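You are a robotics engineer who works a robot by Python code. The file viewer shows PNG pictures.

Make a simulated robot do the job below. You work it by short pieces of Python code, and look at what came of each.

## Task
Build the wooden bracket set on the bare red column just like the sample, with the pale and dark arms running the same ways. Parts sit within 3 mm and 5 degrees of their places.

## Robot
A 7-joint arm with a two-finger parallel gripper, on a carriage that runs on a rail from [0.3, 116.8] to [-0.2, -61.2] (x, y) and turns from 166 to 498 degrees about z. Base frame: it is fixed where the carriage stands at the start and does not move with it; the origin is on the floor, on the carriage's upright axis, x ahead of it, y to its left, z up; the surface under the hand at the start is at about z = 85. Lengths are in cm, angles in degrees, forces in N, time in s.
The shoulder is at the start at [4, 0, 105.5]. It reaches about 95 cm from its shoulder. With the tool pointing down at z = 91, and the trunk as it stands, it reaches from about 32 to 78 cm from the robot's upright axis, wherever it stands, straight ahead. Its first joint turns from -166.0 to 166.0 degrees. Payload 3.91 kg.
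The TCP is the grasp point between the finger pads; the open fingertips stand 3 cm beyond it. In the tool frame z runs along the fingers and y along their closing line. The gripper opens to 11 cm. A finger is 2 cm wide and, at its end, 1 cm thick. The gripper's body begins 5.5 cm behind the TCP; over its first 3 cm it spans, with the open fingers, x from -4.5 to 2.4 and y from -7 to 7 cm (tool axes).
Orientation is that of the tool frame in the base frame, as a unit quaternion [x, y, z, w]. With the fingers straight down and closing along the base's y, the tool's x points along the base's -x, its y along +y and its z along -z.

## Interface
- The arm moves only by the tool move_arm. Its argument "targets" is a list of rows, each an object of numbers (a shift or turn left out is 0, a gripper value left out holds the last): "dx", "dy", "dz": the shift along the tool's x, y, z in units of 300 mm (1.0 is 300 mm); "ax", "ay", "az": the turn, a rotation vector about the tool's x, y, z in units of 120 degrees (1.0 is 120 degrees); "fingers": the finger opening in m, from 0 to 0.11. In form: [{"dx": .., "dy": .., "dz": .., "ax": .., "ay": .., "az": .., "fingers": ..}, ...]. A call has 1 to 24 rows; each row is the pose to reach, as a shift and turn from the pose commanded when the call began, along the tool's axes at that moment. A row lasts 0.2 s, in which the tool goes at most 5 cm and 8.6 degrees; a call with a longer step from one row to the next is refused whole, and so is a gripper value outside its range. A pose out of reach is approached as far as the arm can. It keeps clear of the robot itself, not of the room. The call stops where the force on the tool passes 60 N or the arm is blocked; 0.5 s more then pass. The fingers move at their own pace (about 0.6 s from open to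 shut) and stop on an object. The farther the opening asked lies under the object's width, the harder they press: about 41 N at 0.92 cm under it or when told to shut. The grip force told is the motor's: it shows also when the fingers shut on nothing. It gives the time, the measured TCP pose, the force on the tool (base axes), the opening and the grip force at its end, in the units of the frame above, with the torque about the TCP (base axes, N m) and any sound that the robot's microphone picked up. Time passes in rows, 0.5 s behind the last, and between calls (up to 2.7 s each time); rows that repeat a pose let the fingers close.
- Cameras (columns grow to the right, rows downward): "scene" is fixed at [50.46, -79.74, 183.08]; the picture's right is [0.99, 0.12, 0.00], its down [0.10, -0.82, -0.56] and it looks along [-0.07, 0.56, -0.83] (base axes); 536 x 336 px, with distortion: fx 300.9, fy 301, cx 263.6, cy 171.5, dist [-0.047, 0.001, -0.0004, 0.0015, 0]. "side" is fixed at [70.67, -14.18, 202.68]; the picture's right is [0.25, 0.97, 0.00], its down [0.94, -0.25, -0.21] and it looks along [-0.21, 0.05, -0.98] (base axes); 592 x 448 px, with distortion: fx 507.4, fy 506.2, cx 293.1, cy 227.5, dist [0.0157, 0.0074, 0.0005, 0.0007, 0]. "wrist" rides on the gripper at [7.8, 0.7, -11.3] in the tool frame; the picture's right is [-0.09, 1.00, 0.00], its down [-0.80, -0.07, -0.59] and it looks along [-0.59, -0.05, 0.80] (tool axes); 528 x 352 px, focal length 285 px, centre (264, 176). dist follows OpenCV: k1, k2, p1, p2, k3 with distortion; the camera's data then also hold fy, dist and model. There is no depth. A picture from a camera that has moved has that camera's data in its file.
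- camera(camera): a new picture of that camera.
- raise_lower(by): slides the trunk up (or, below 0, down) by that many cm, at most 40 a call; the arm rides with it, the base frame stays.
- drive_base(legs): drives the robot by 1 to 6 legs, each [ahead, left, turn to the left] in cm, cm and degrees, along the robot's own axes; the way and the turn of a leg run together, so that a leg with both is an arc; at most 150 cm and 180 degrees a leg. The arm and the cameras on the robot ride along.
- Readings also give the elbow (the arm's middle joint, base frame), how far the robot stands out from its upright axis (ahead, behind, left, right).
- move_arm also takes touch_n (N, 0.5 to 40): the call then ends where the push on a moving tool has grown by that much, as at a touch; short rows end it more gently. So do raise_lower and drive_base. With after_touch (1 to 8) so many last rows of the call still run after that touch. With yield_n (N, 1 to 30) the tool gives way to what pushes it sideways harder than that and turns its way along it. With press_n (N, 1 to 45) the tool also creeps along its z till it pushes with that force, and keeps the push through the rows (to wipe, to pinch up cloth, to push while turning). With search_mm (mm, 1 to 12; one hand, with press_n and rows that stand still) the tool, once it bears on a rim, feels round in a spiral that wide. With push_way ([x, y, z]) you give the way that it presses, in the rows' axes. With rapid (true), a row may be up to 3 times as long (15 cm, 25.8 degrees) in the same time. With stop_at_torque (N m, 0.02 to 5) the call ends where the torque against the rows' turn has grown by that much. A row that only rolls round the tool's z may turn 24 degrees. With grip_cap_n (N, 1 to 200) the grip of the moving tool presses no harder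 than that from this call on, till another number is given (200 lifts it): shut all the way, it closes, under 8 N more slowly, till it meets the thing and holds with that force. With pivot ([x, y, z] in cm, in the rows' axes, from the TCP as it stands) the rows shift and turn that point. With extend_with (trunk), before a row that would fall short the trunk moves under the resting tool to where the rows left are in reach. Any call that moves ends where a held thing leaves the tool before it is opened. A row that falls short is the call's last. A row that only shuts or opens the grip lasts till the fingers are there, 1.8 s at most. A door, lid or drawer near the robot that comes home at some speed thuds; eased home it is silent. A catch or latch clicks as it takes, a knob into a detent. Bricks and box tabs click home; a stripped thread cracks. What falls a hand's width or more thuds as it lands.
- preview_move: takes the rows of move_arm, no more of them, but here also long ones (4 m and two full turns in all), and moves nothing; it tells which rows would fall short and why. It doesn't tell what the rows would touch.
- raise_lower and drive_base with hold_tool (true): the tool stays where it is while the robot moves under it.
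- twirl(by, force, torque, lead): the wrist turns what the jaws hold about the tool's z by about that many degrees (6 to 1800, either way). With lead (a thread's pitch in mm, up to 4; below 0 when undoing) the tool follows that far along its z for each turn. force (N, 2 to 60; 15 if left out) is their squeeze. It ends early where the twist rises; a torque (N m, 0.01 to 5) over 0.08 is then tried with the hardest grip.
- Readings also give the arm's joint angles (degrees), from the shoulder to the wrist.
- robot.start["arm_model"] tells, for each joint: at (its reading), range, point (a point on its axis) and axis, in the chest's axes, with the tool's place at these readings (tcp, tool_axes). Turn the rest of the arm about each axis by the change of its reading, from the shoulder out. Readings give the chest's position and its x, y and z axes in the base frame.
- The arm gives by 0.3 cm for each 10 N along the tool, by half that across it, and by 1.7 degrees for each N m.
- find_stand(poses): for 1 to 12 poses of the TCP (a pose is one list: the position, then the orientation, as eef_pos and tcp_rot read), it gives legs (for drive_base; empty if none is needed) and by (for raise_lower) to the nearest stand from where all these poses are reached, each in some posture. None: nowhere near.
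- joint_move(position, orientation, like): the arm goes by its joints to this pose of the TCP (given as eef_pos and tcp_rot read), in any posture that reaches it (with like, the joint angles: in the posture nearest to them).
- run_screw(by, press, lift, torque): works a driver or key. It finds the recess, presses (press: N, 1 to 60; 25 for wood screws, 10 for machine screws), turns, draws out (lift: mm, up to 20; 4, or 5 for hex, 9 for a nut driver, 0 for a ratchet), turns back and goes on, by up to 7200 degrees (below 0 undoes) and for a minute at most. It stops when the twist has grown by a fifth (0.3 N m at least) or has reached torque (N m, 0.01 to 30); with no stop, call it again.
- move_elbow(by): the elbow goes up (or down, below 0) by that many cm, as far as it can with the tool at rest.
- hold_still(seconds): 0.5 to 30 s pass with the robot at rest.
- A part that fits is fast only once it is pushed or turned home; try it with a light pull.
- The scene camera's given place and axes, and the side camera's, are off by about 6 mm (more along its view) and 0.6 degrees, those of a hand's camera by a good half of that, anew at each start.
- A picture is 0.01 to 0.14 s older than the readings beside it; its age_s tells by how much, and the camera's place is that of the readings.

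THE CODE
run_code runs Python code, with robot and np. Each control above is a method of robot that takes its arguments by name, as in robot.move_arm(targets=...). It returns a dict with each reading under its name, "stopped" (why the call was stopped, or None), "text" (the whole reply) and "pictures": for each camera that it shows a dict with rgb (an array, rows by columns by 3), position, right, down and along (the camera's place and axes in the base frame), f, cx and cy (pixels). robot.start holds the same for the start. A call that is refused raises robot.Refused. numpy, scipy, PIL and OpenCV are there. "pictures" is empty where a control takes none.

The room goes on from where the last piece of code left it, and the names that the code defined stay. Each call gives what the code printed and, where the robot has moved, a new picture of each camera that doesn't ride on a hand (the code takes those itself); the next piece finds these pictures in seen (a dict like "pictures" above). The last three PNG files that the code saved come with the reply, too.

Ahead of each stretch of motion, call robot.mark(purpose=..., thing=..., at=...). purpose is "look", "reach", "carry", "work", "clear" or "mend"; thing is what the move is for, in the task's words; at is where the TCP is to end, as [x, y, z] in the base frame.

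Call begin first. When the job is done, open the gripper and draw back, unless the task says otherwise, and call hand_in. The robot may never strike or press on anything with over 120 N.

Request:
begin()

```text
The code runs in /workdir/runs/start0.
time: 0.0
eef_pos: [40.93, -12.49, 121.7]
tcp_rot: [0.0, 1.0, 0.001, -0.001]
contact_force: [0.3, -0.7, 0.3]
ft_torque: [0.04, 0.0, -0.03]
opening: 10.99
finger_force: 0.1
joint angles: [19.0, -1.4, 0.3, 99.6, 0.0, 81.8, -18.7]
elbow: [6.62, -1.13, 143.89]
trunk travel left (down, up): [-50.0, 9.0]
robot x, y, heading: [-0.39, -0.19, 0.0]
stands out: [45.9, 20.9, 137.8, 82.2]
chest position: [-0.03, -0.01, 105.44]
chest axes: [[1.0, 0.0, 0.0], [0.0, 1.0, 0.0], [0.0, 0.0, 1.0]]
at 0 s; pictures: scene, side
```

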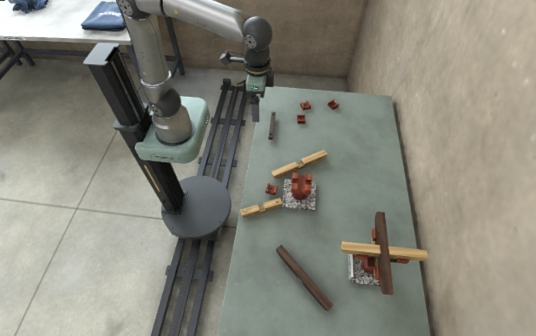

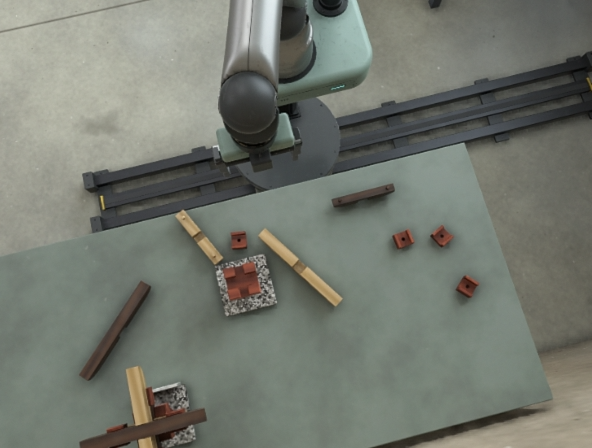

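```python
from PIL import Image
import cv2
print(robot.start.keys())
print(robot.start['arm_model'])
P={}
for c in ['scene','side','wrist']:
    r=robot.camera(camera=c)
    P[c]=r['pictures'][c]
    print({k:v for k,v in P[c].items() if k!='rgb'})
def save(img,name,box=None,s=3):
    im=Image.fromarray(np.asarray(img).astype(np.uint8))
    if box: im=im.crop(box)
    im=im.resize((int(im.width*s),int(im.height*s)),Image.BICUBIC)
    im.save(name)
save(P['scene']['rgb'],'a.png',(220,80,450,330),5)
save(P['side']['rgb'],'b.png',(60,170,500,448),3)
save(P['wrist']['rgb'],'c.png',None,2)
```

```text
dict_keys(['stopped', 'text', 'time', 'eef_pos', 'tcp_rot', 'contact_force', 'ft_torque', 'opening', 'finger_force', 'joint angles', 'elbow', 'trunk travel left (down, up)', 'robot x, y, heading', 'stands out', 'chest position', 'chest axes', 'pictures', 'arm_model'])
{'at': [19.05, -1.41, 0.34, 99.59, 0.01, 81.83, -18.71], 'range': [[-164.0, 164.0], [-84.0, 118.0], [-147.0, 147.0], [2.0, 147.0], [-164.0, 164.0], [-115.0, 115.0], [-172.0, 172.0]], 'point': [[4.0, 0.0, -16.0], [4.0, 0.0, 0.0], [3.73, 0.09, 11.4], [6.69, -0.91, 38.08], [18.0, -4.74, 40.19], [40.95, -12.51, 36.71], [40.95, -12.51, 29.71]], 'axis': [[0.0, 0.0, -1.0], [0.3264, 0.9452, 0.0], [-0.0233, 0.008, 0.9997], [0.3208, 0.9472, -0.0001], [0.9375, -0.3175, -0.1422], [0.3208, 0.9472, -0.0001], [0.0, 0.0, -1.0]], 'slides': [False, False, False, False, False, False, False], 'tcp': [40.95, -12.51, 16.21], 'tool_axes': [[-1.0, -0.0001, 0.0], [-0.0001, 1.0, 0.0], [0.0, 0.0, -1.0]]}
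{'position': array([ 50.46, -79.74, 183.08]), 'right': array([0.9929, 0.1189, 0.    ]), 'down': array([ 0.0985, -0.8224, -0.5603]), 'along': array([-0.0666,  0.5563, -0.8283]), 'f': 300.9, 'cx': 263.6, 'cy': 171.5, 'fy': 301.0, 'dist': array([-0.047 ,  0.001 , -0.0004,  0.0015,  0.    ]), 'model': 'radial', 'age_s': 0.022}
{'position': array([ 70.67, -14.18, 202.68]), 'right': array([0.254 , 0.9672, 0.    ]), 'down': array([ 0.9449, -0.2482, -0.2133]), 'along': array([-0.2063,  0.0542, -0.977 ]), 'f': 507.4, 'cx': 293.1, 'cy': 227.5, 'fy': 506.2, 'dist': array([0.0157, 0.0074, 0.0005, 0.0007, 0.    ]), 'model': 'radial', 'age_s': 0.02}
{'position': array([ 33.14, -11.86, 133.05]), 'right': array([ 8.740e-02,  9.961e-01, -1.000e-04]), 'down': array([ 0.8008, -0.0702,  0.5948]), 'along': array([ 0.5926, -0.0521, -0.8038]), 'f': 284.9, 'cx': 264.0, 'cy': 176.0, 'age_s': 0.033}
at 0 s; pictures: a.png, b.png, c.png
```

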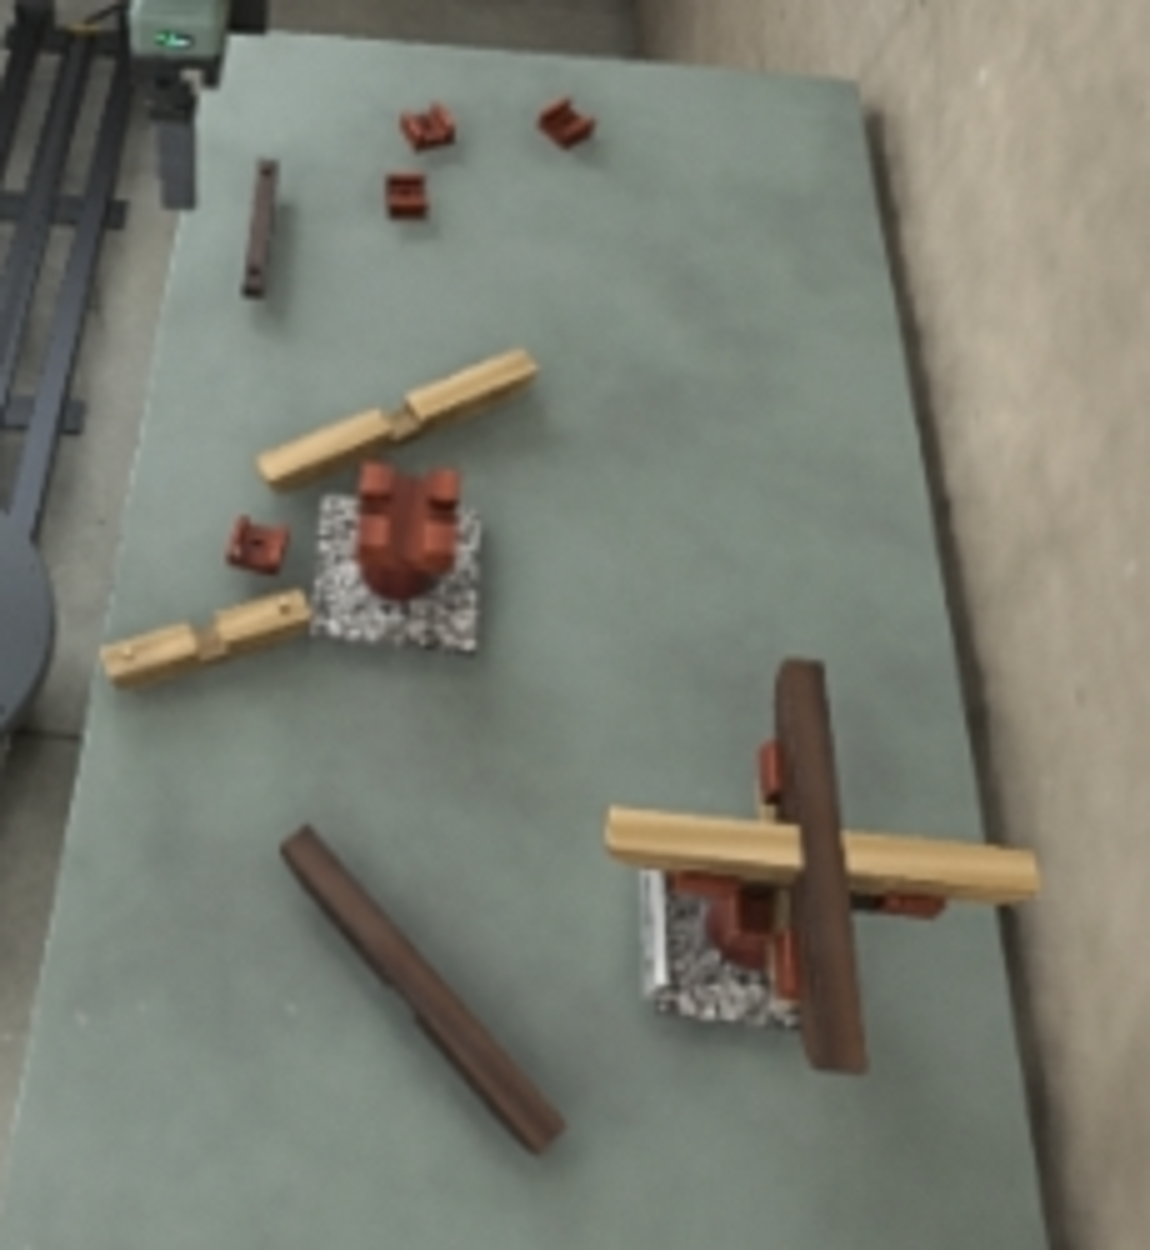

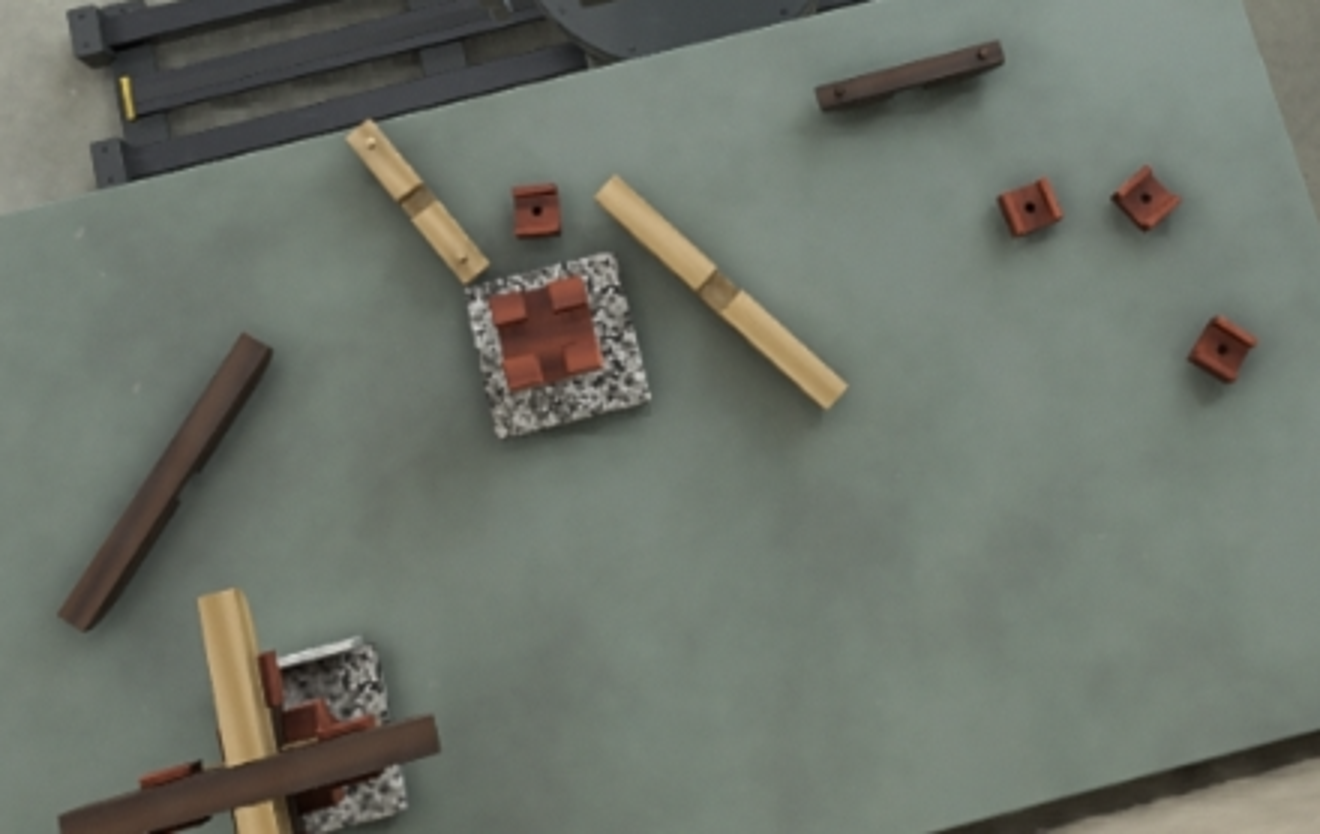

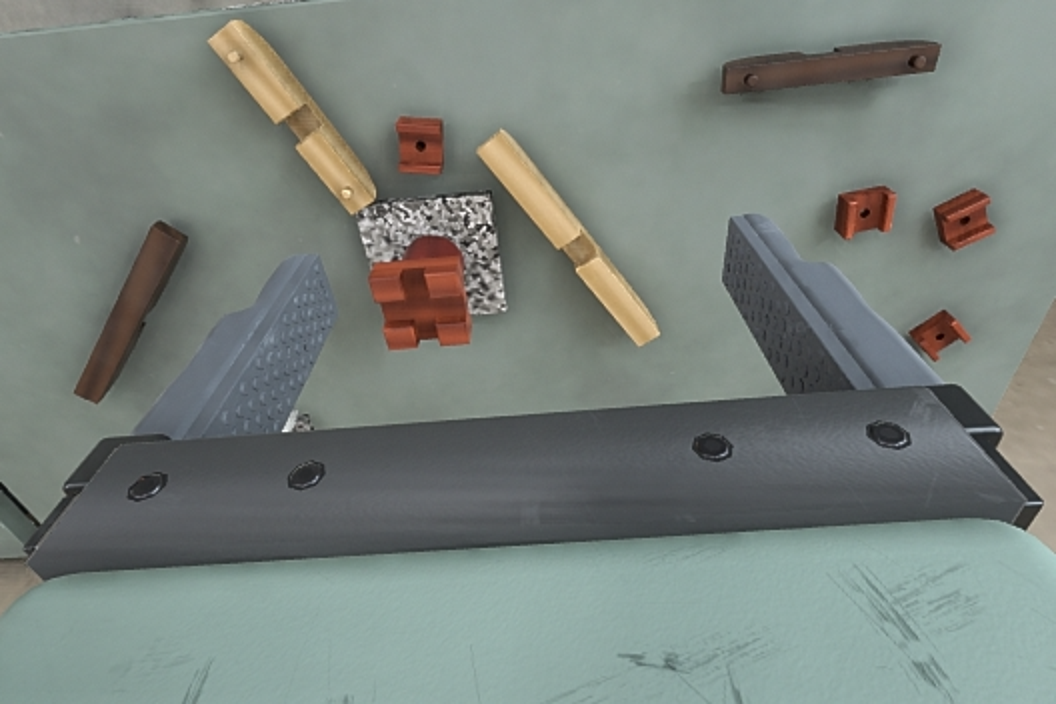

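```python
def grab(c,n=8):
    ims=[]
    for i in range(n):
        p=robot.camera(camera=c)['pictures'][c]
        ims.append(p['rgb'].astype(float))
    p=dict(p); p['rgb']=np.mean(ims,0); p['sd']=np.std(ims,0).mean()
    return p
for c in ['scene','side','wrist']:
    P[c]=grab(c); print(P[c]['sd'])
P0=dict(P)
def gam(im,g=0.7): return 255*(np.clip(im,0,255)/255)**g
save(gam(P['scene']['rgb']),'a.png',(330,200,440,305),10)
save(gam(P['side']['rgb']),'b.png',(70,355,220,448),8)
save(gam(P['wrist']['rgb']),'c.png',(90,0,340,190),5)
print(robot.camera(camera='wrist')['text'])
```

```text
0.6967592996646406
0.6908594141591899
5.024070681845472
taken
at 0 s; pictures: a.png, b.png, c.png
```

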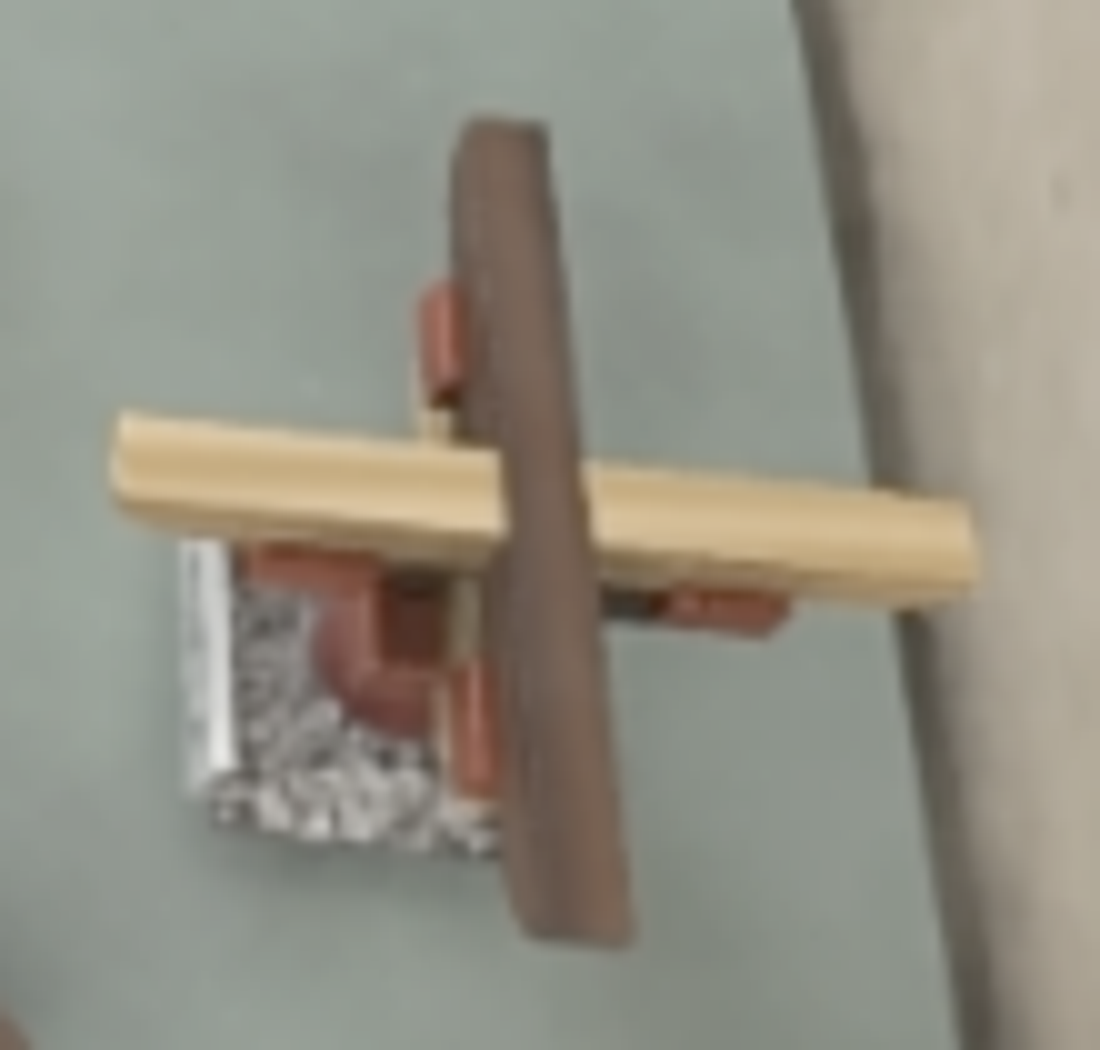

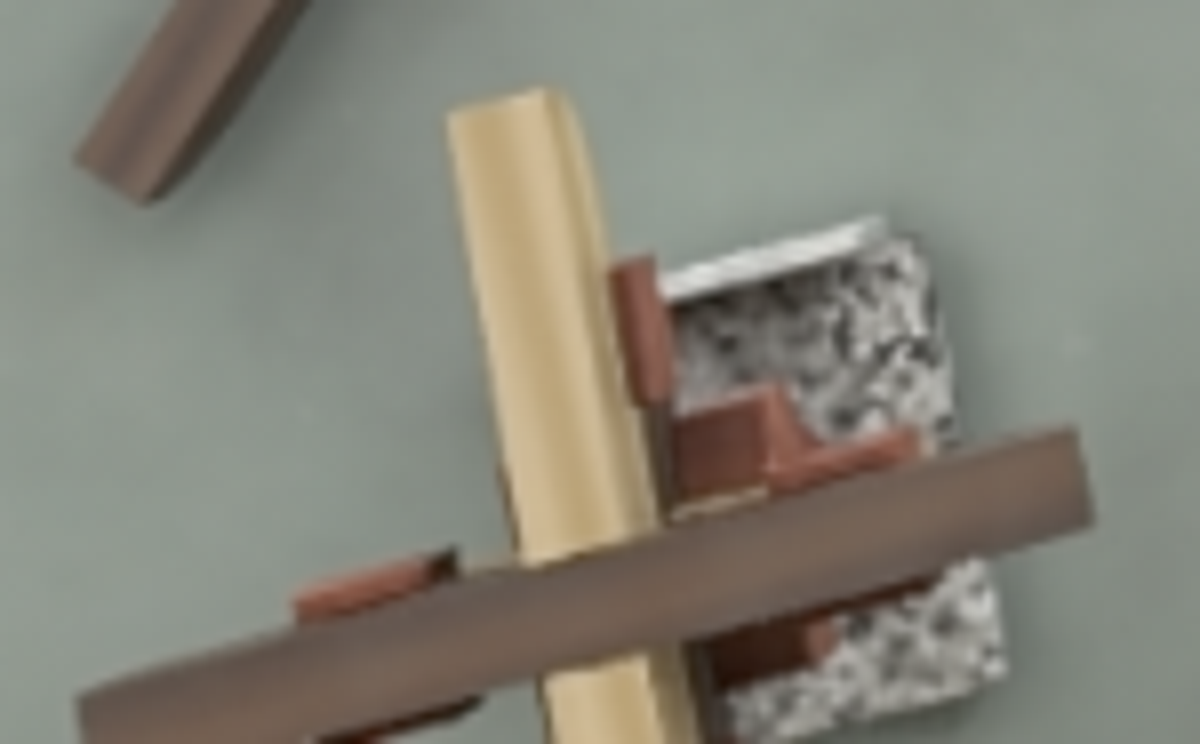

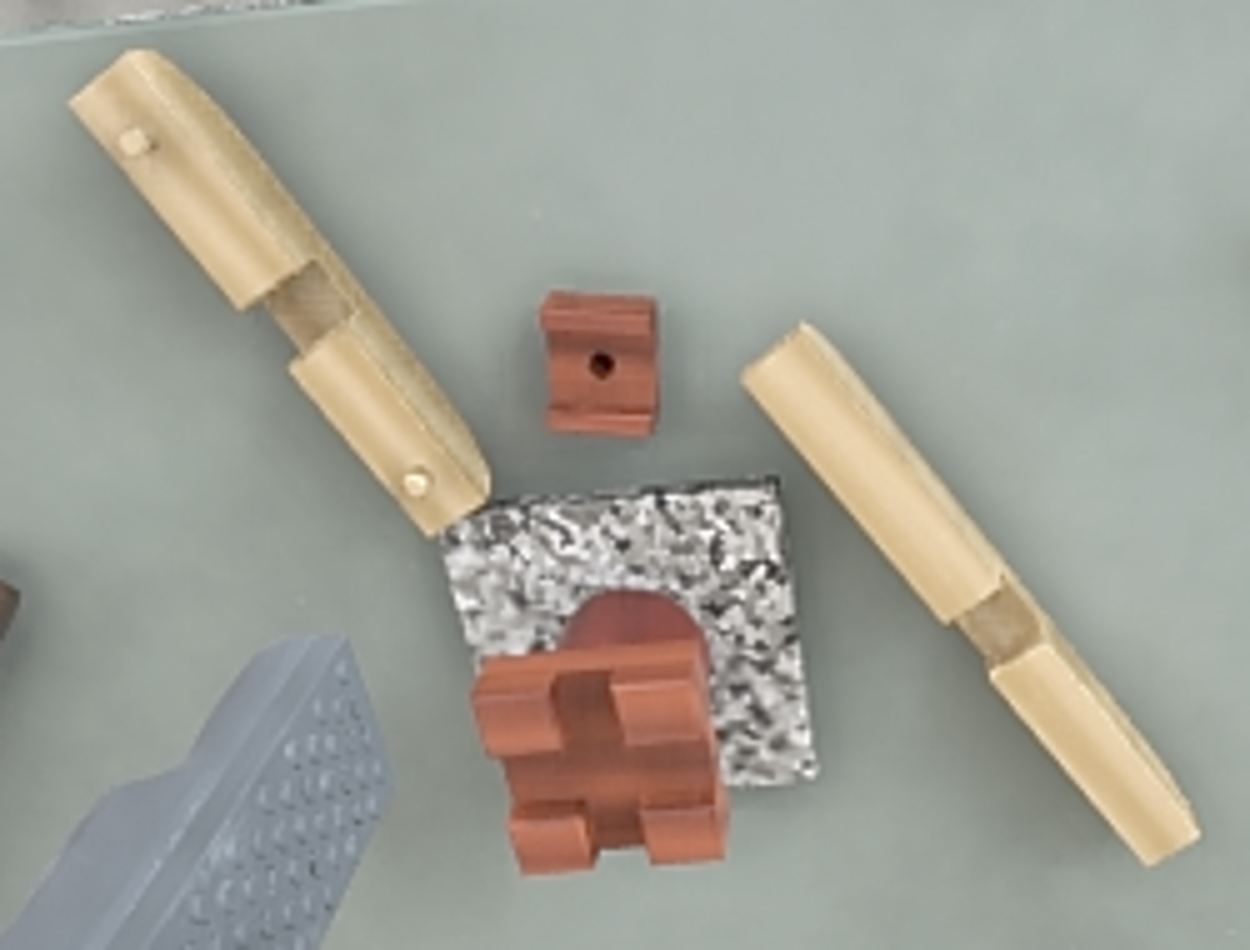

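```python
from PIL import ImageDraw
from scipy.spatial.transform import Rotation as Rot
def camR(p): 
    R=np.array([p['right'],p['down'],p['along']],float)
    u,s,vt=np.linalg.svd(R); return u@vt
def K(p): return np.array([[p['f'],0,p['cx']],[0,p.get('fy',p['f']),p['cy']],[0,0,1.]])
def proj(p,X):
    X=np.atleast_2d(np.array(X,float)); Xc=(X-p['position'])@camR(p).T
    x=Xc[:,0]/Xc[:,2]; y=Xc[:,1]/Xc[:,2]
    d=p.get('dist',None)
    if d is not None:
        k1,k2,p1,p2,k3=d; r2=x*x+y*y; f=1+k1*r2+k2*r2**2+k3*r2**3
        x,y=x*f+2*p1*x*y+p2*(r2+2*x*x), y*f+p1*(r2+2*y*y)+2*p2*x*y
    return np.c_[p['f']*x+p['cx'],p.get('fy',p['f'])*y+p['cy']]
def ray(p,uv):
    uv=np.array(uv,float).reshape(-1,1,2)
    n=cv2.undistortPoints(uv,K(p),np.array(p.get('dist',np.zeros(5)),float)).reshape(-1,2)
    d=np.c_[n,np.ones(len(n))]@camR(p); return d/np.linalg.norm(d,axis=1)[:,None]
def onz(p,uv,z):
    d=ray(p,uv); t=(z-p['position'][2])/d[:,2]; return p['position']+d*t[:,None]
def tri(obs):
    A=np.zeros((3,3));b=np.zeros(3)
    for p,uv in obs:
        d=ray(p,uv)[0]; M=np.eye(3)-np.outer(d,d); A+=M; b+=M@p['position']
    X=np.linalg.solve(A,b)
    return X,[np.round(proj(p,X)[0]-uv,1) for p,uv in obs]
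def zoom(p,name,box,s,g=0.7,pts=None,lines=None,step=10):
    im=Image.fromarray(gam(p['rgb'],g).astype(np.uint8)).crop(box)
    im=im.resize((int(im.width*s),int(im.height*s)),Image.BICUBIC); d=ImageDraw.Draw(im)
    f=lambda u,v:((u+0.5-box[0])*s,(v+0.5-box[1])*s)
    for u in range((box[0]//step+1)*step,box[2],step):
        x,_=f(u,0); d.line([(x,0),(x,8)],fill='blue'); d.text((x-8,9),str(u),fill='blue')
    for v in range((box[1]//step+1)*step,box[3],step):
        _,y=f(0,v); d.line([(0,y),(8,y)],fill='blue'); d.text((10,y-5),str(v),fill='blue')
    if pts is not None:
        for u,v in pts:
            x,y=f(u,v); d.ellipse([x-2,y-2,x+2,y+2],outline='cyan')
    if lines is not None:
        for a,b in lines: d.line([f(*a),f(*b)],fill='cyan')
    if name: im.save(name)
    return im
zoom(P['side'],'a.png',(165,200,350,325),7)
zoom(P['scene'],'b.png',(232,140,337,225),12)
zoom(P['wrist'],'c.png',(345,10,505,190),7)
```

```text
at 0 s; pictures: a.png, b.png, c.png
```

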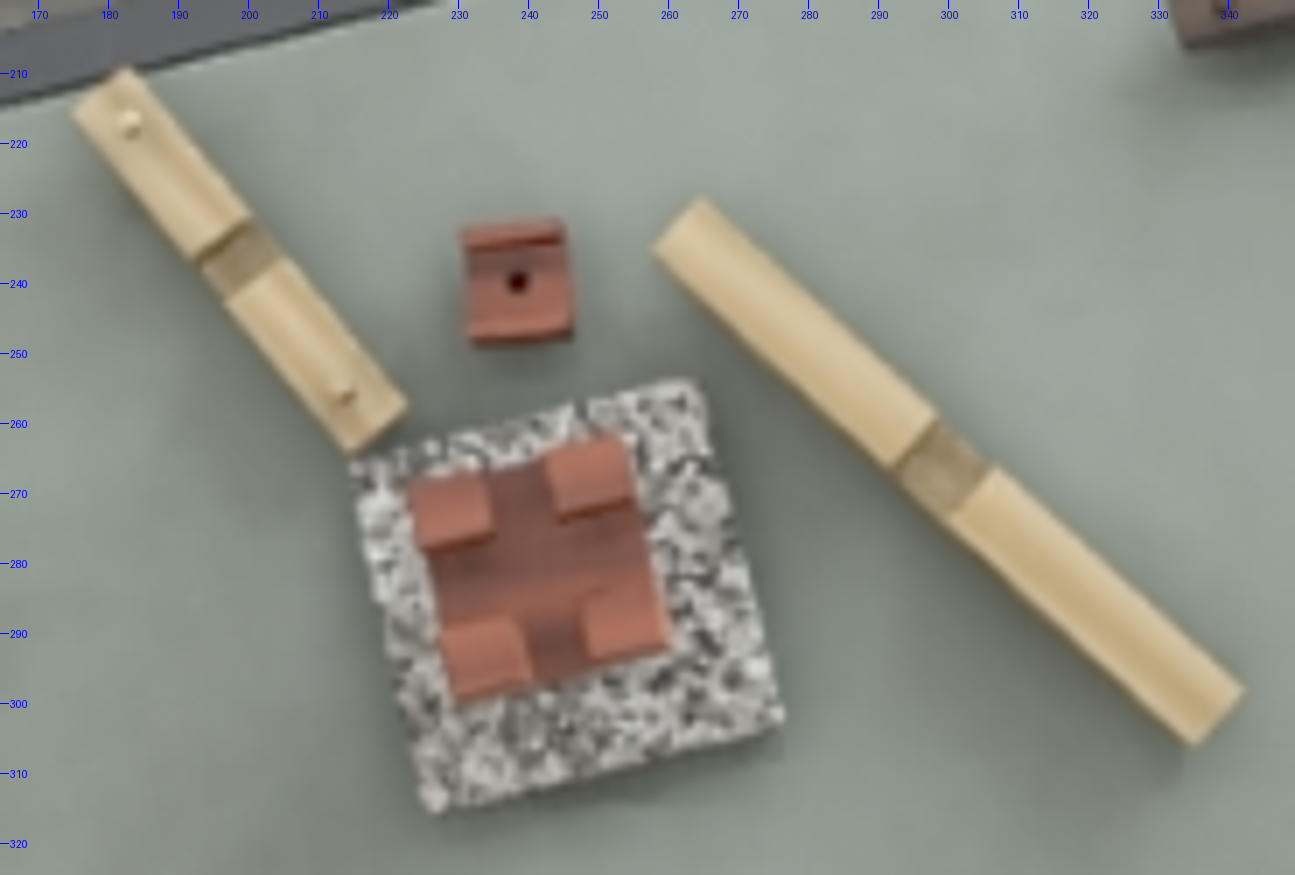

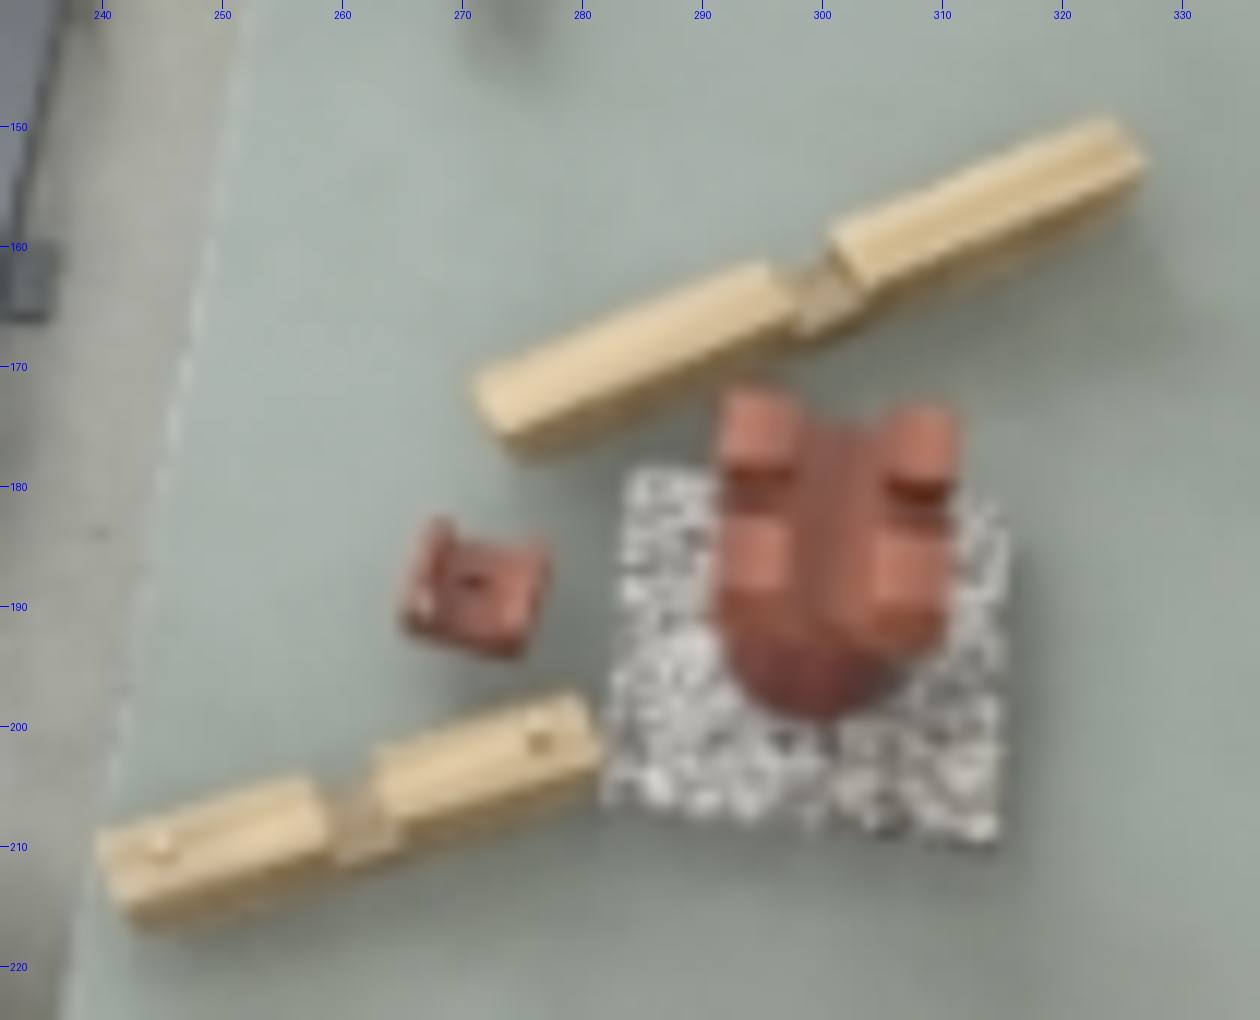

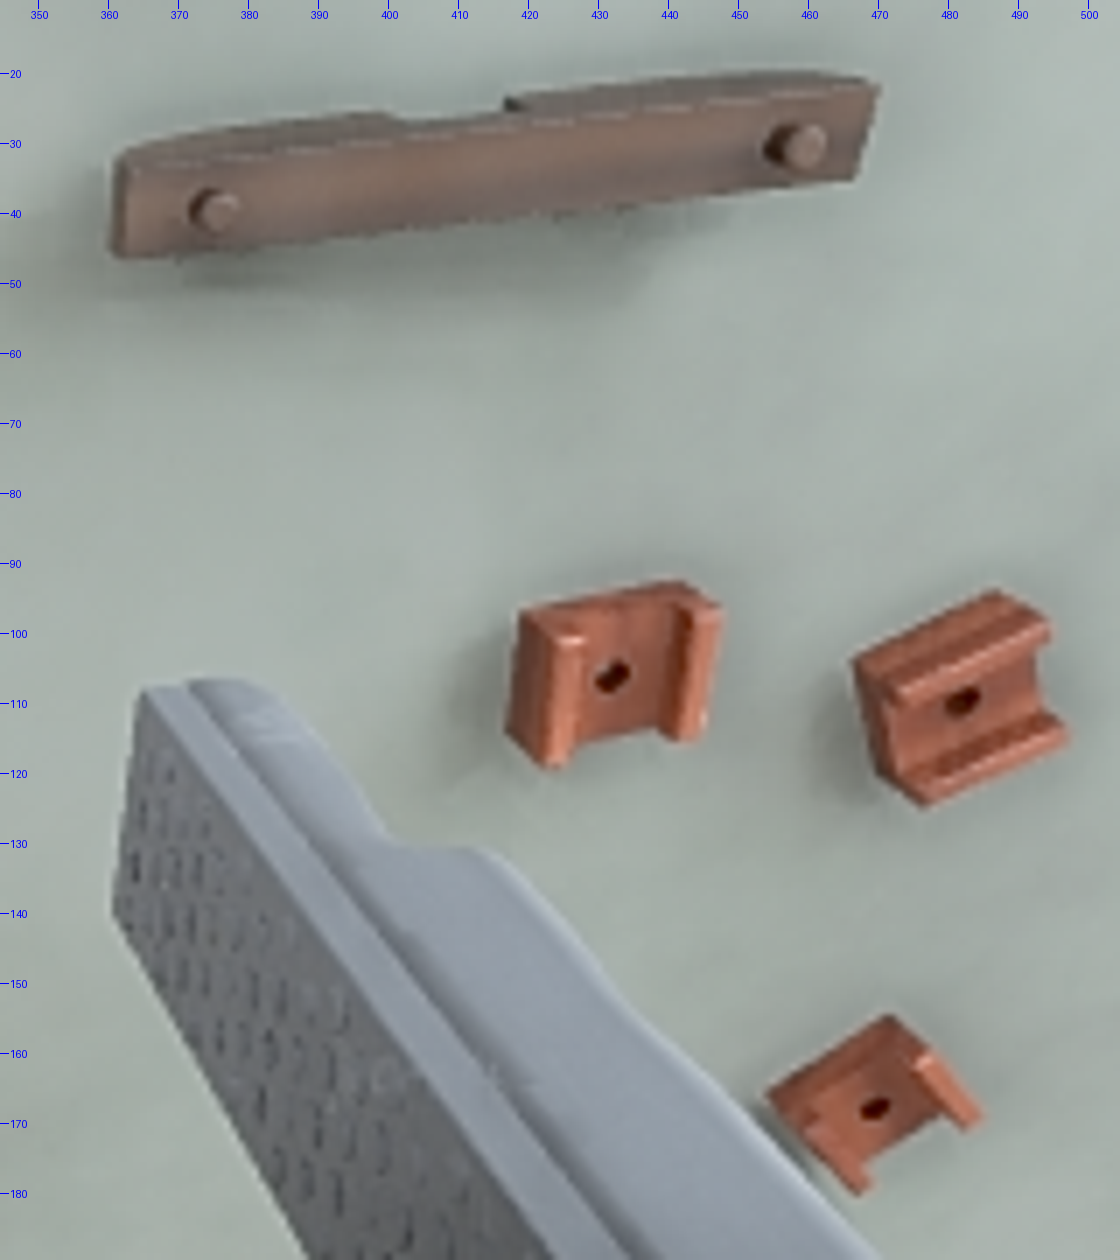

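```python
zoom(P['side'],'a.png',(325,175,490,305),7)
zoom(P['scene'],'b.png',(260,92,345,147),12)
zoom(P['wrist'],'c.png',(95,0,340,185),6)
```

```text
at 0 s; pictures: a.png, b.png, c.png
```

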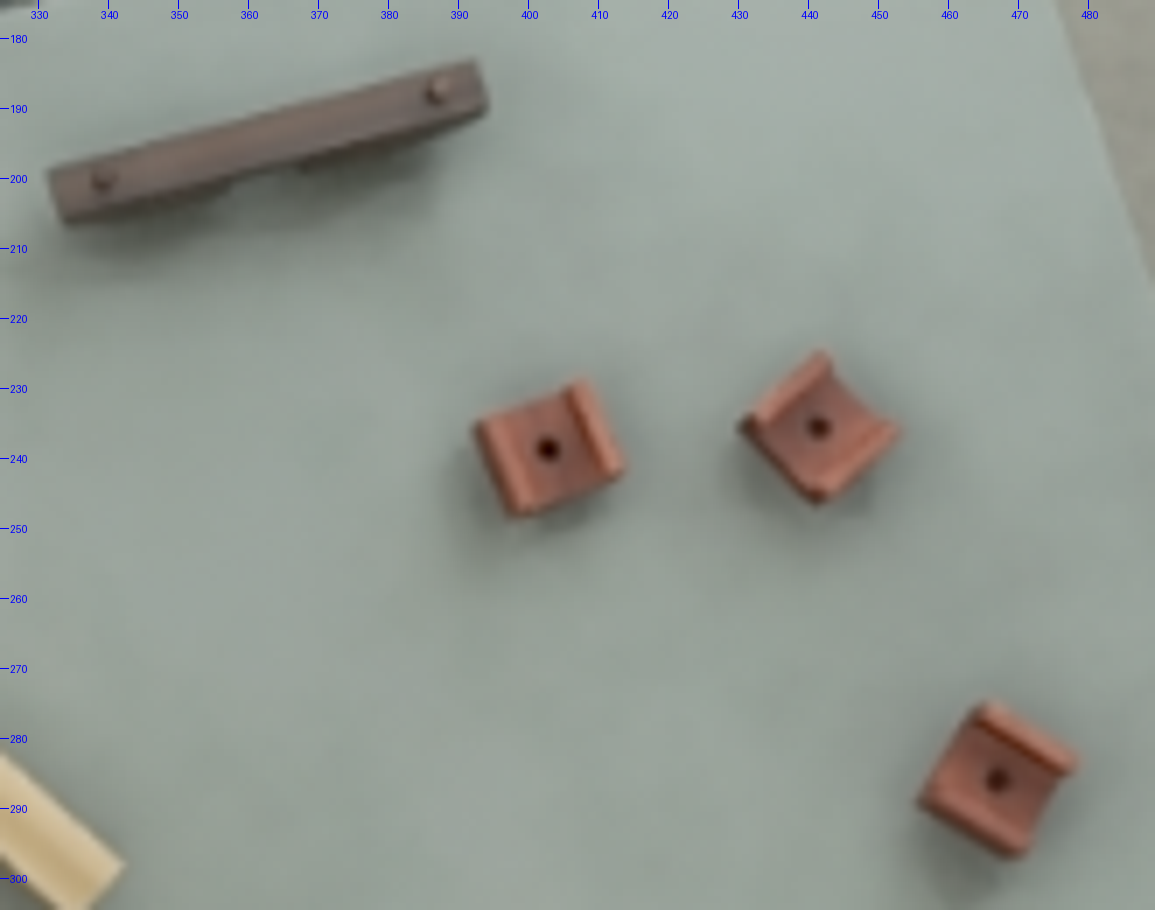

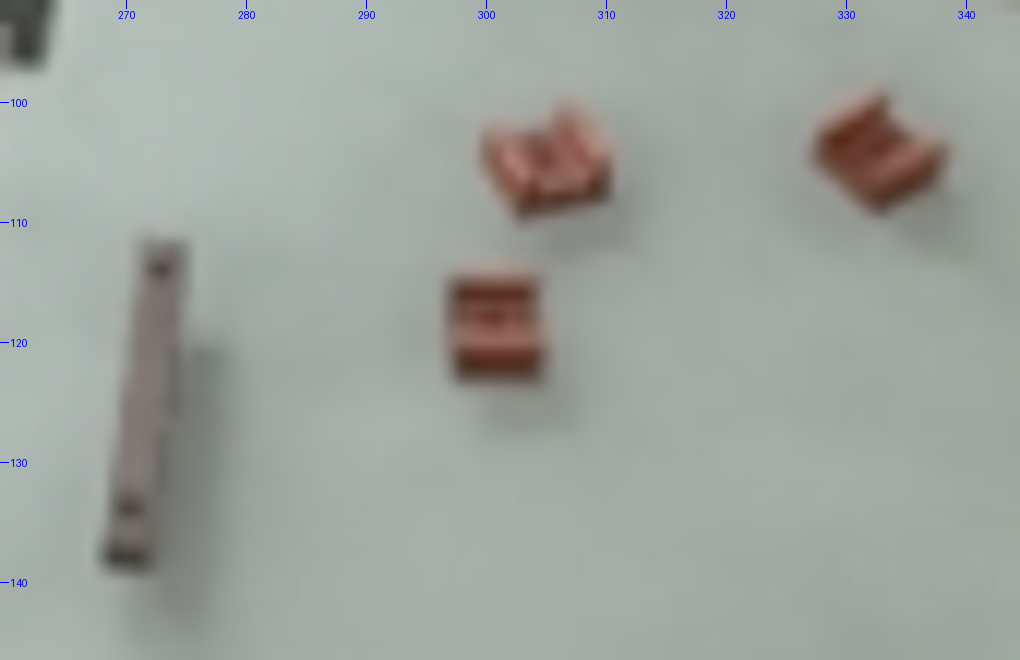

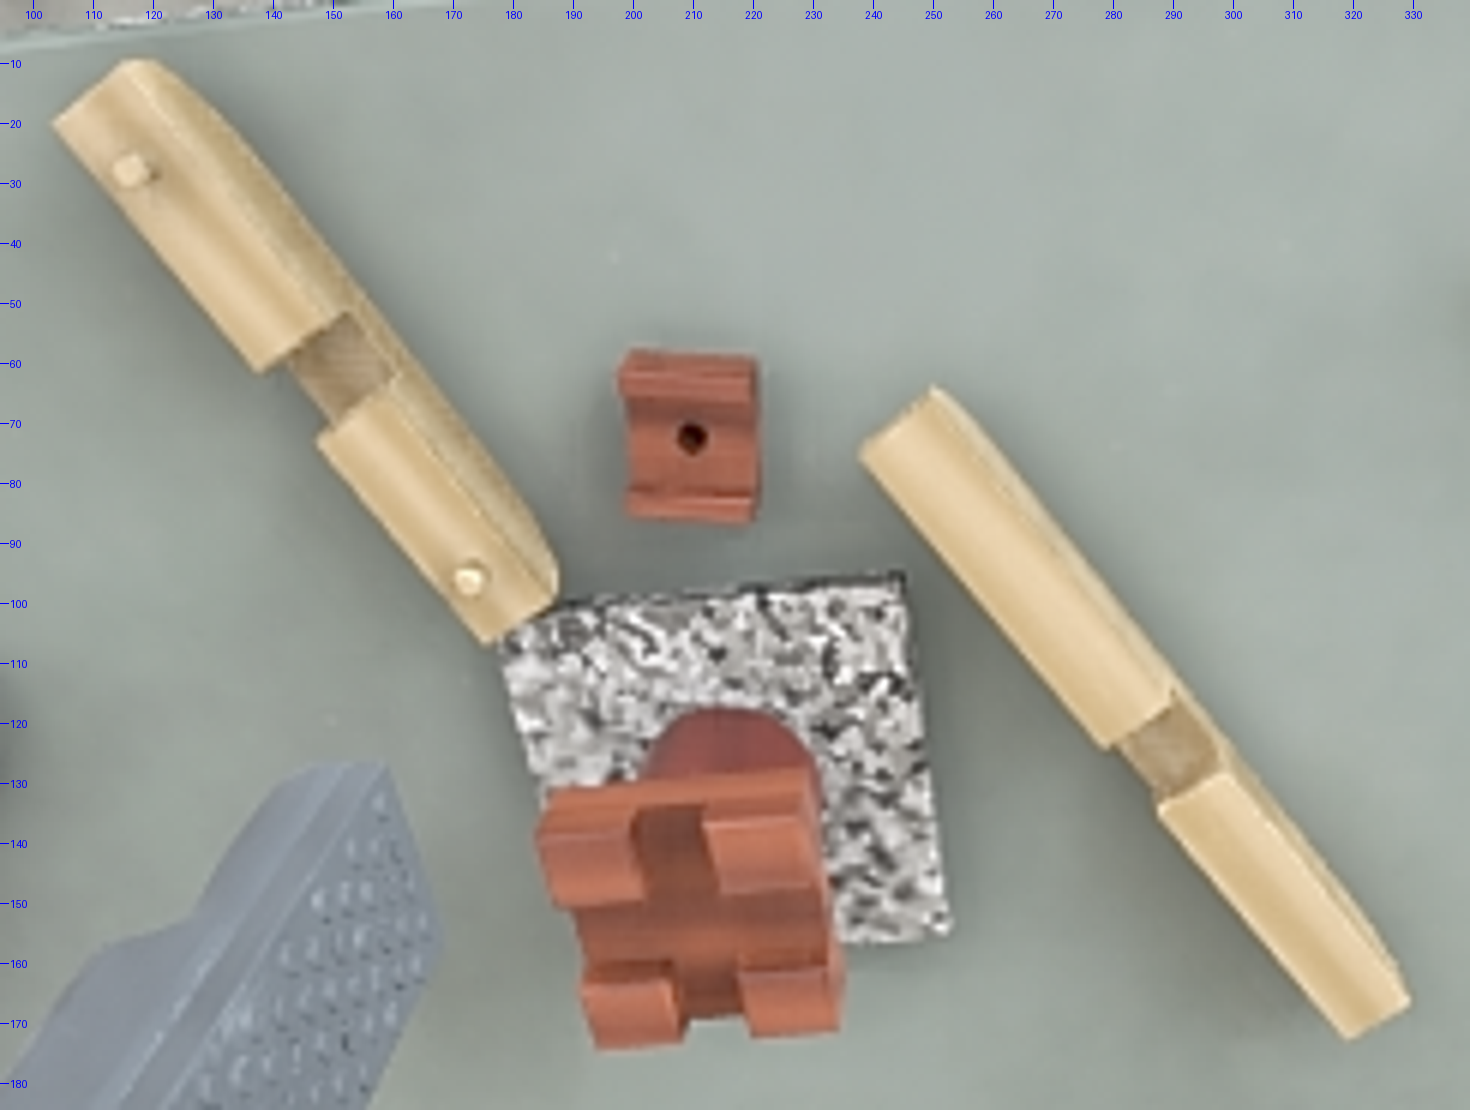

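```python
zoom(P['side'],'a.png',(70,272,165,390),7)
zoom(P['scene'],'b.png',(268,238,342,318),10)
zoom(P['wrist'],'c.png',(25,100,110,210),8)
```

```text
at 0 s; pictures: a.png, b.png, c.png
```

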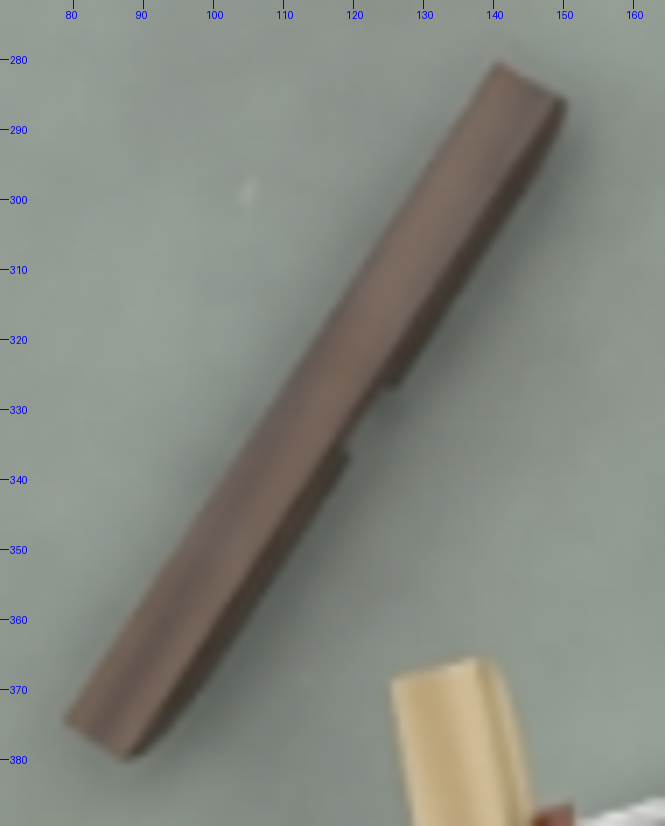

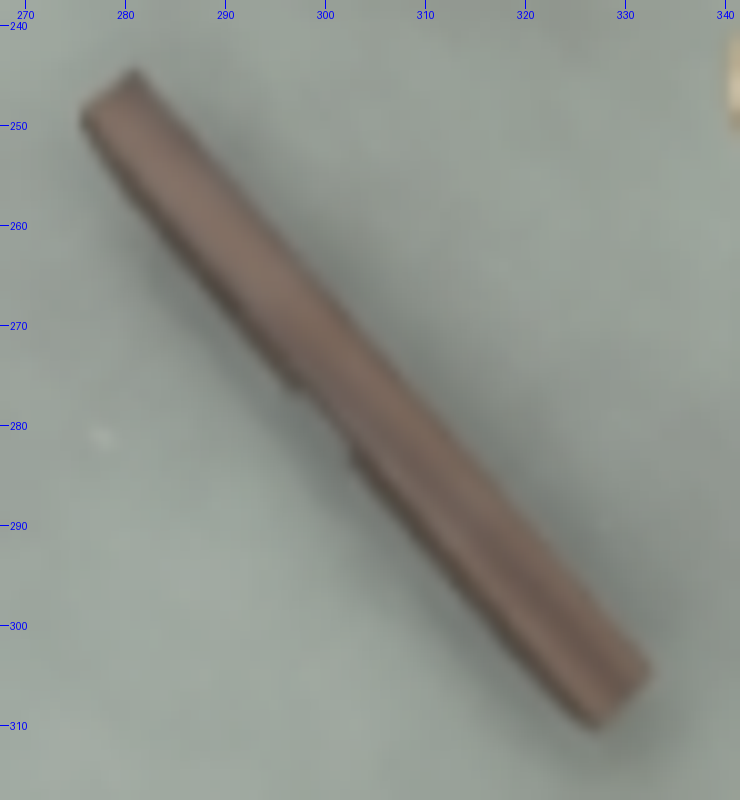

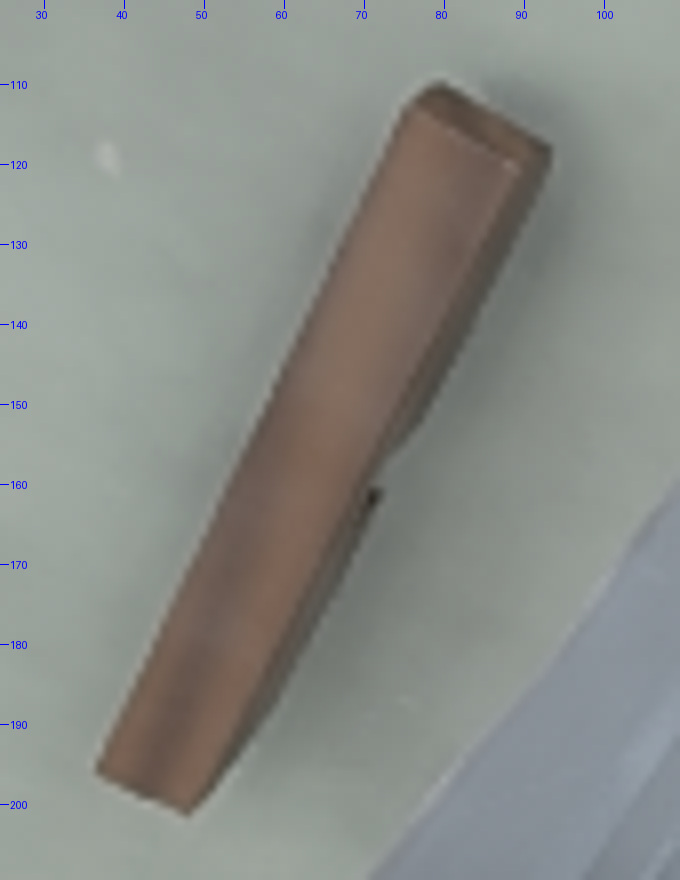

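```python
from scipy.optimize import least_squares
def Z(box,s): return lambda x,y:(x/s+box[0]-0.5,y/s+box[1]-0.5)
OB={}  # name -> list of (view, uv)
def add(view,z,**k):
    for n,xy in k.items(): OB.setdefault(n,{})[view]=np.array(z(*xy))
add('side',Z((165,200),7),psA=(72,112),psB=(127,66),psC=(409,406),psD=(352,456),psp1=(129,123),psp2=(342,393),b1=(517,281),plA=(652,247),plB=(702,196),plC=(1246,690),plD=(1196,748),cmm=(407,484),cmp=(620,433),cpp=(671,648),cpm=(456,702),gmp=(693,377),gpp=(786,722),gpm=(428,815))
add('scene',Z((232,140),12),psB=(97,838),psA=(118,905),psC=(580,692),psD=(603,757),psp1=(160,843),psp2=(540,725),b1=(474,581),plB=(470,378),plA=(503,435),plC=(1112,115),plD=(1149,163),cmp=(724,388),cpp=(960,406),cpm=(948,602),cmm=(720,585),gmp=(626,467),gpm=(997,840))
add('w0',Z((95,0),6),psA=(52,123),psB=(127,62),psC=(553,598),psD=(486,646),psp1=(129,170),psp2=(469,579),b1=(692,437),plA=(859,455),plB=(933,392),plC=(1411,1000),plD=(1349,1041),cmm=(536,836),cmp=(808,816),cpp=(838,1030),cpm=(595,1050),gmp=(903,582),gpp=(953,938))
add('side',Z((325,175),7),dsA=(47,170),dsB=(476,58),dsC=(490,110),dsD=(62,224),dsp1=(103,180),dsp2=(439,90),b2=(548,449),b3=(818,427),b4=(997,779))
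add('w0',Z((345,10),7),dsA=(124,170),dsB=(880,86),dsC=(856,180),dsD=(124,259),dsp1=(220,211),dsp2=(804,147),b2=(612,677),b3=(962,703),b4=(875,1108))
add('scene',Z((260,92),12),b2=(493,316),b3=(545,158))
add('side',Z((70,272),7),dla=(497,61),dlb=(560,98),dlc=(125,760),dld=(64,719),speck=(247,192))
add('scene',Z((268,238),10),dla=(80,112),dlb=(135,67),dlc=(655,672),dld=(600,728),speck=(100,437))
add('w0',Z((25,100),8),dla=(410,105),dlb=(520,167),dlc=(188,816),dld=(95,770),speck=(108,158))
V={'side':P0['side'],'scene':P0['scene'],'w0':P0['wrist']}
def adj(p,d):
    q=dict(p); R=camR(p); q['position']=p['position']+R.T@d[:3]
    R2=Rot.from_rotvec(np.radians(d[3:6])).as_matrix()@R
    q['right'],q['down'],q['along']=R2; return q
names=list(OB)
X0=np.array([tri([(V[v],uv) for v,uv in OB[n].items()])[0] for n in names])
def res(x):
    C={'side':adj(V['side'],x[:6]),'scene':adj(V['scene'],x[6:12]),'w0':adj(V['w0'],x[12:18])}
    X=x[18:].reshape(-1,3); r=[]
    for n,Xi in zip(names,X):
        for v,uv in OB[n].items(): r+=list((proj(C[v],Xi)[0]-uv)/0.4)
    sg=np.array([.4,.4,.6,.35,.35,.35]*2+[.2,.2,.3,.2,.2,.2])
    return np.r_[r,x[:18]/sg]
s=least_squares(res,np.r_[np.zeros(18),X0.ravel()],loss='soft_l1')
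np.set_printoptions(precision=2,suppress=True,linewidth=150)
print(s.x[:18].reshape(3,6),np.sqrt(np.mean(s.fun**2)))
XX=dict(zip(names,s.x[18:].reshape(-1,3)))
for n,a in zip(names,X0): print(n,XX[n],a)
```

```text
[[-0.01  0.03 -0.61  0.29  0.35  0.29]
 [ 0.08 -0.05  0.55  0.03  0.08 -0.06]
 [-0.03 -0.03 -0.01 -0.02  0.   -0.2 ]] 0.5400785526002609
psA [ 37.21 -34.78  87.93] [ 37.08 -34.42  87.93]
psB [ 36.17 -32.64  87.78] [ 36.03 -32.3   87.8 ]
psC [ 49.67 -26.1   87.66] [ 49.59 -25.75  87.73]
psD [ 50.8  -28.27  87.8 ] [ 50.64 -27.91  87.86]
psp1 [ 38.24 -33.01  88.69] [ 38.1  -32.62  88.64]
psp2 [ 48.73 -28.01  88.33] [ 48.62 -27.59  88.61]
b1 [ 46.15 -21.75  86.17] [ 46.04 -21.41  86.24]
plA [ 46.53 -17.14  87.77] [ 46.43 -16.8   87.71]
plB [ 45.2  -15.06  87.56] [ 45.13 -14.72  87.55]
plC [65.46 -1.92 87.5 ] [65.4  -1.62 87.53]
plD [66.82 -3.94 87.64] [66.71 -3.65 87.71]
cmm [ 53.31 -25.98  94.5 ] [ 53.24 -25.64  94.57]
cmp [ 53.38 -19.08  94.42] [ 53.19 -18.81  94.47]
cpp [ 60.13 -19.24  94.42] [ 59.98 -18.9   94.64]
cpm [ 60.06 -26.01  94.61] [ 59.89 -25.64  94.76]
gmp [ 50.74 -16.71  85.85] [ 50.56 -16.41  85.91]
gpp [ 62.64 -16.57  86.07] [ 62.11 -16.1   87.09]
gpm [ 62.64 -28.62  85.83] [ 62.44 -27.99  84.92]
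dsA [42.35  1.69 87.56] [42.18  2.1  87.75]
dsB [42.18 16.83 87.49] [42.   17.47 87.02]
dsC [43.94 16.88 87.5 ] [43.82 17.46 87.06]
dsD [44.17  1.92 87.27] [44.    2.23 87.52]
dsp1 [43.21  3.55 88.08] [43.06  3.89 88.19]
dsp2 [43.05 15.2  88.19] [42.9  15.77 87.78]
b2 [55.46 15.67 85.85] [55.39 16.1  85.78]
b3 [57.01 24.68 85.73] [56.98 25.22 85.42]
b4 [69.73 26.73 85.69] [69.55 27.09 85.67]
dla [ 50.18 -45.35  87.83] [ 50.   -45.    87.87]
dlb [ 51.79 -43.66  87.83] [ 51.64 -43.29  87.87]
dlc [ 68.7  -60.54  88.06] [ 68.47 -60.17  88.11]
dld [ 67.05 -62.23  87.92] [ 66.84 -61.87  87.98]
speck [ 51.85 -54.89  85.03] [ 51.66 -54.52  85.08]
at 0 s; pictures: none, as the robot has not moved
```

```python
C={'side':adj(V['side'],s.x[:6]),'scene':adj(V['scene'],s.x[6:12]),'w0':adj(V['w0'],s.x[12:18])}
def onplane(p,uv,n,c):
    d=ray(p,uv); n=np.array(n,float); t=(c-p['position']@n)/(d@n); return p['position']+d*t[:,None]
zoom(P['wrist'],'a.png',(175,115,245,182),15,g=0.9)
z=Z((330,200),10); z2=Z((70,355),8)
for a,b in [((120,410),(545,88)),((112,490),(447,113)),((470,118),(1075,425)),((548,120),(1095,520)),((530,940),(77,697))]:
    print(tri([(C['scene'],z(*a)),(C['side'],z2(*b))]))
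```

```text
(array([ 68.69, -45.49, 100.83]), [array([0.1, 0. ]), array([ 0. , -0.1])])
(array([ 68.55, -47.89, 100.73]), [array([0.5, 0.2]), array([ 0.1, -0.8])])
(array([ 79.59, -34.72, 100.43]), [array([-0., -0.]), array([-0.,  0.])])
(array([ 81.82, -34.66, 100.71]), [array([-0.1, -0. ]), array([-0. ,  0.2])])
(array([ 79.46, -58.85, 100.24]), [array([0.8, 0.3]), array([ 0.3, -1.1])])
at 0 s; pictures: a.png
```

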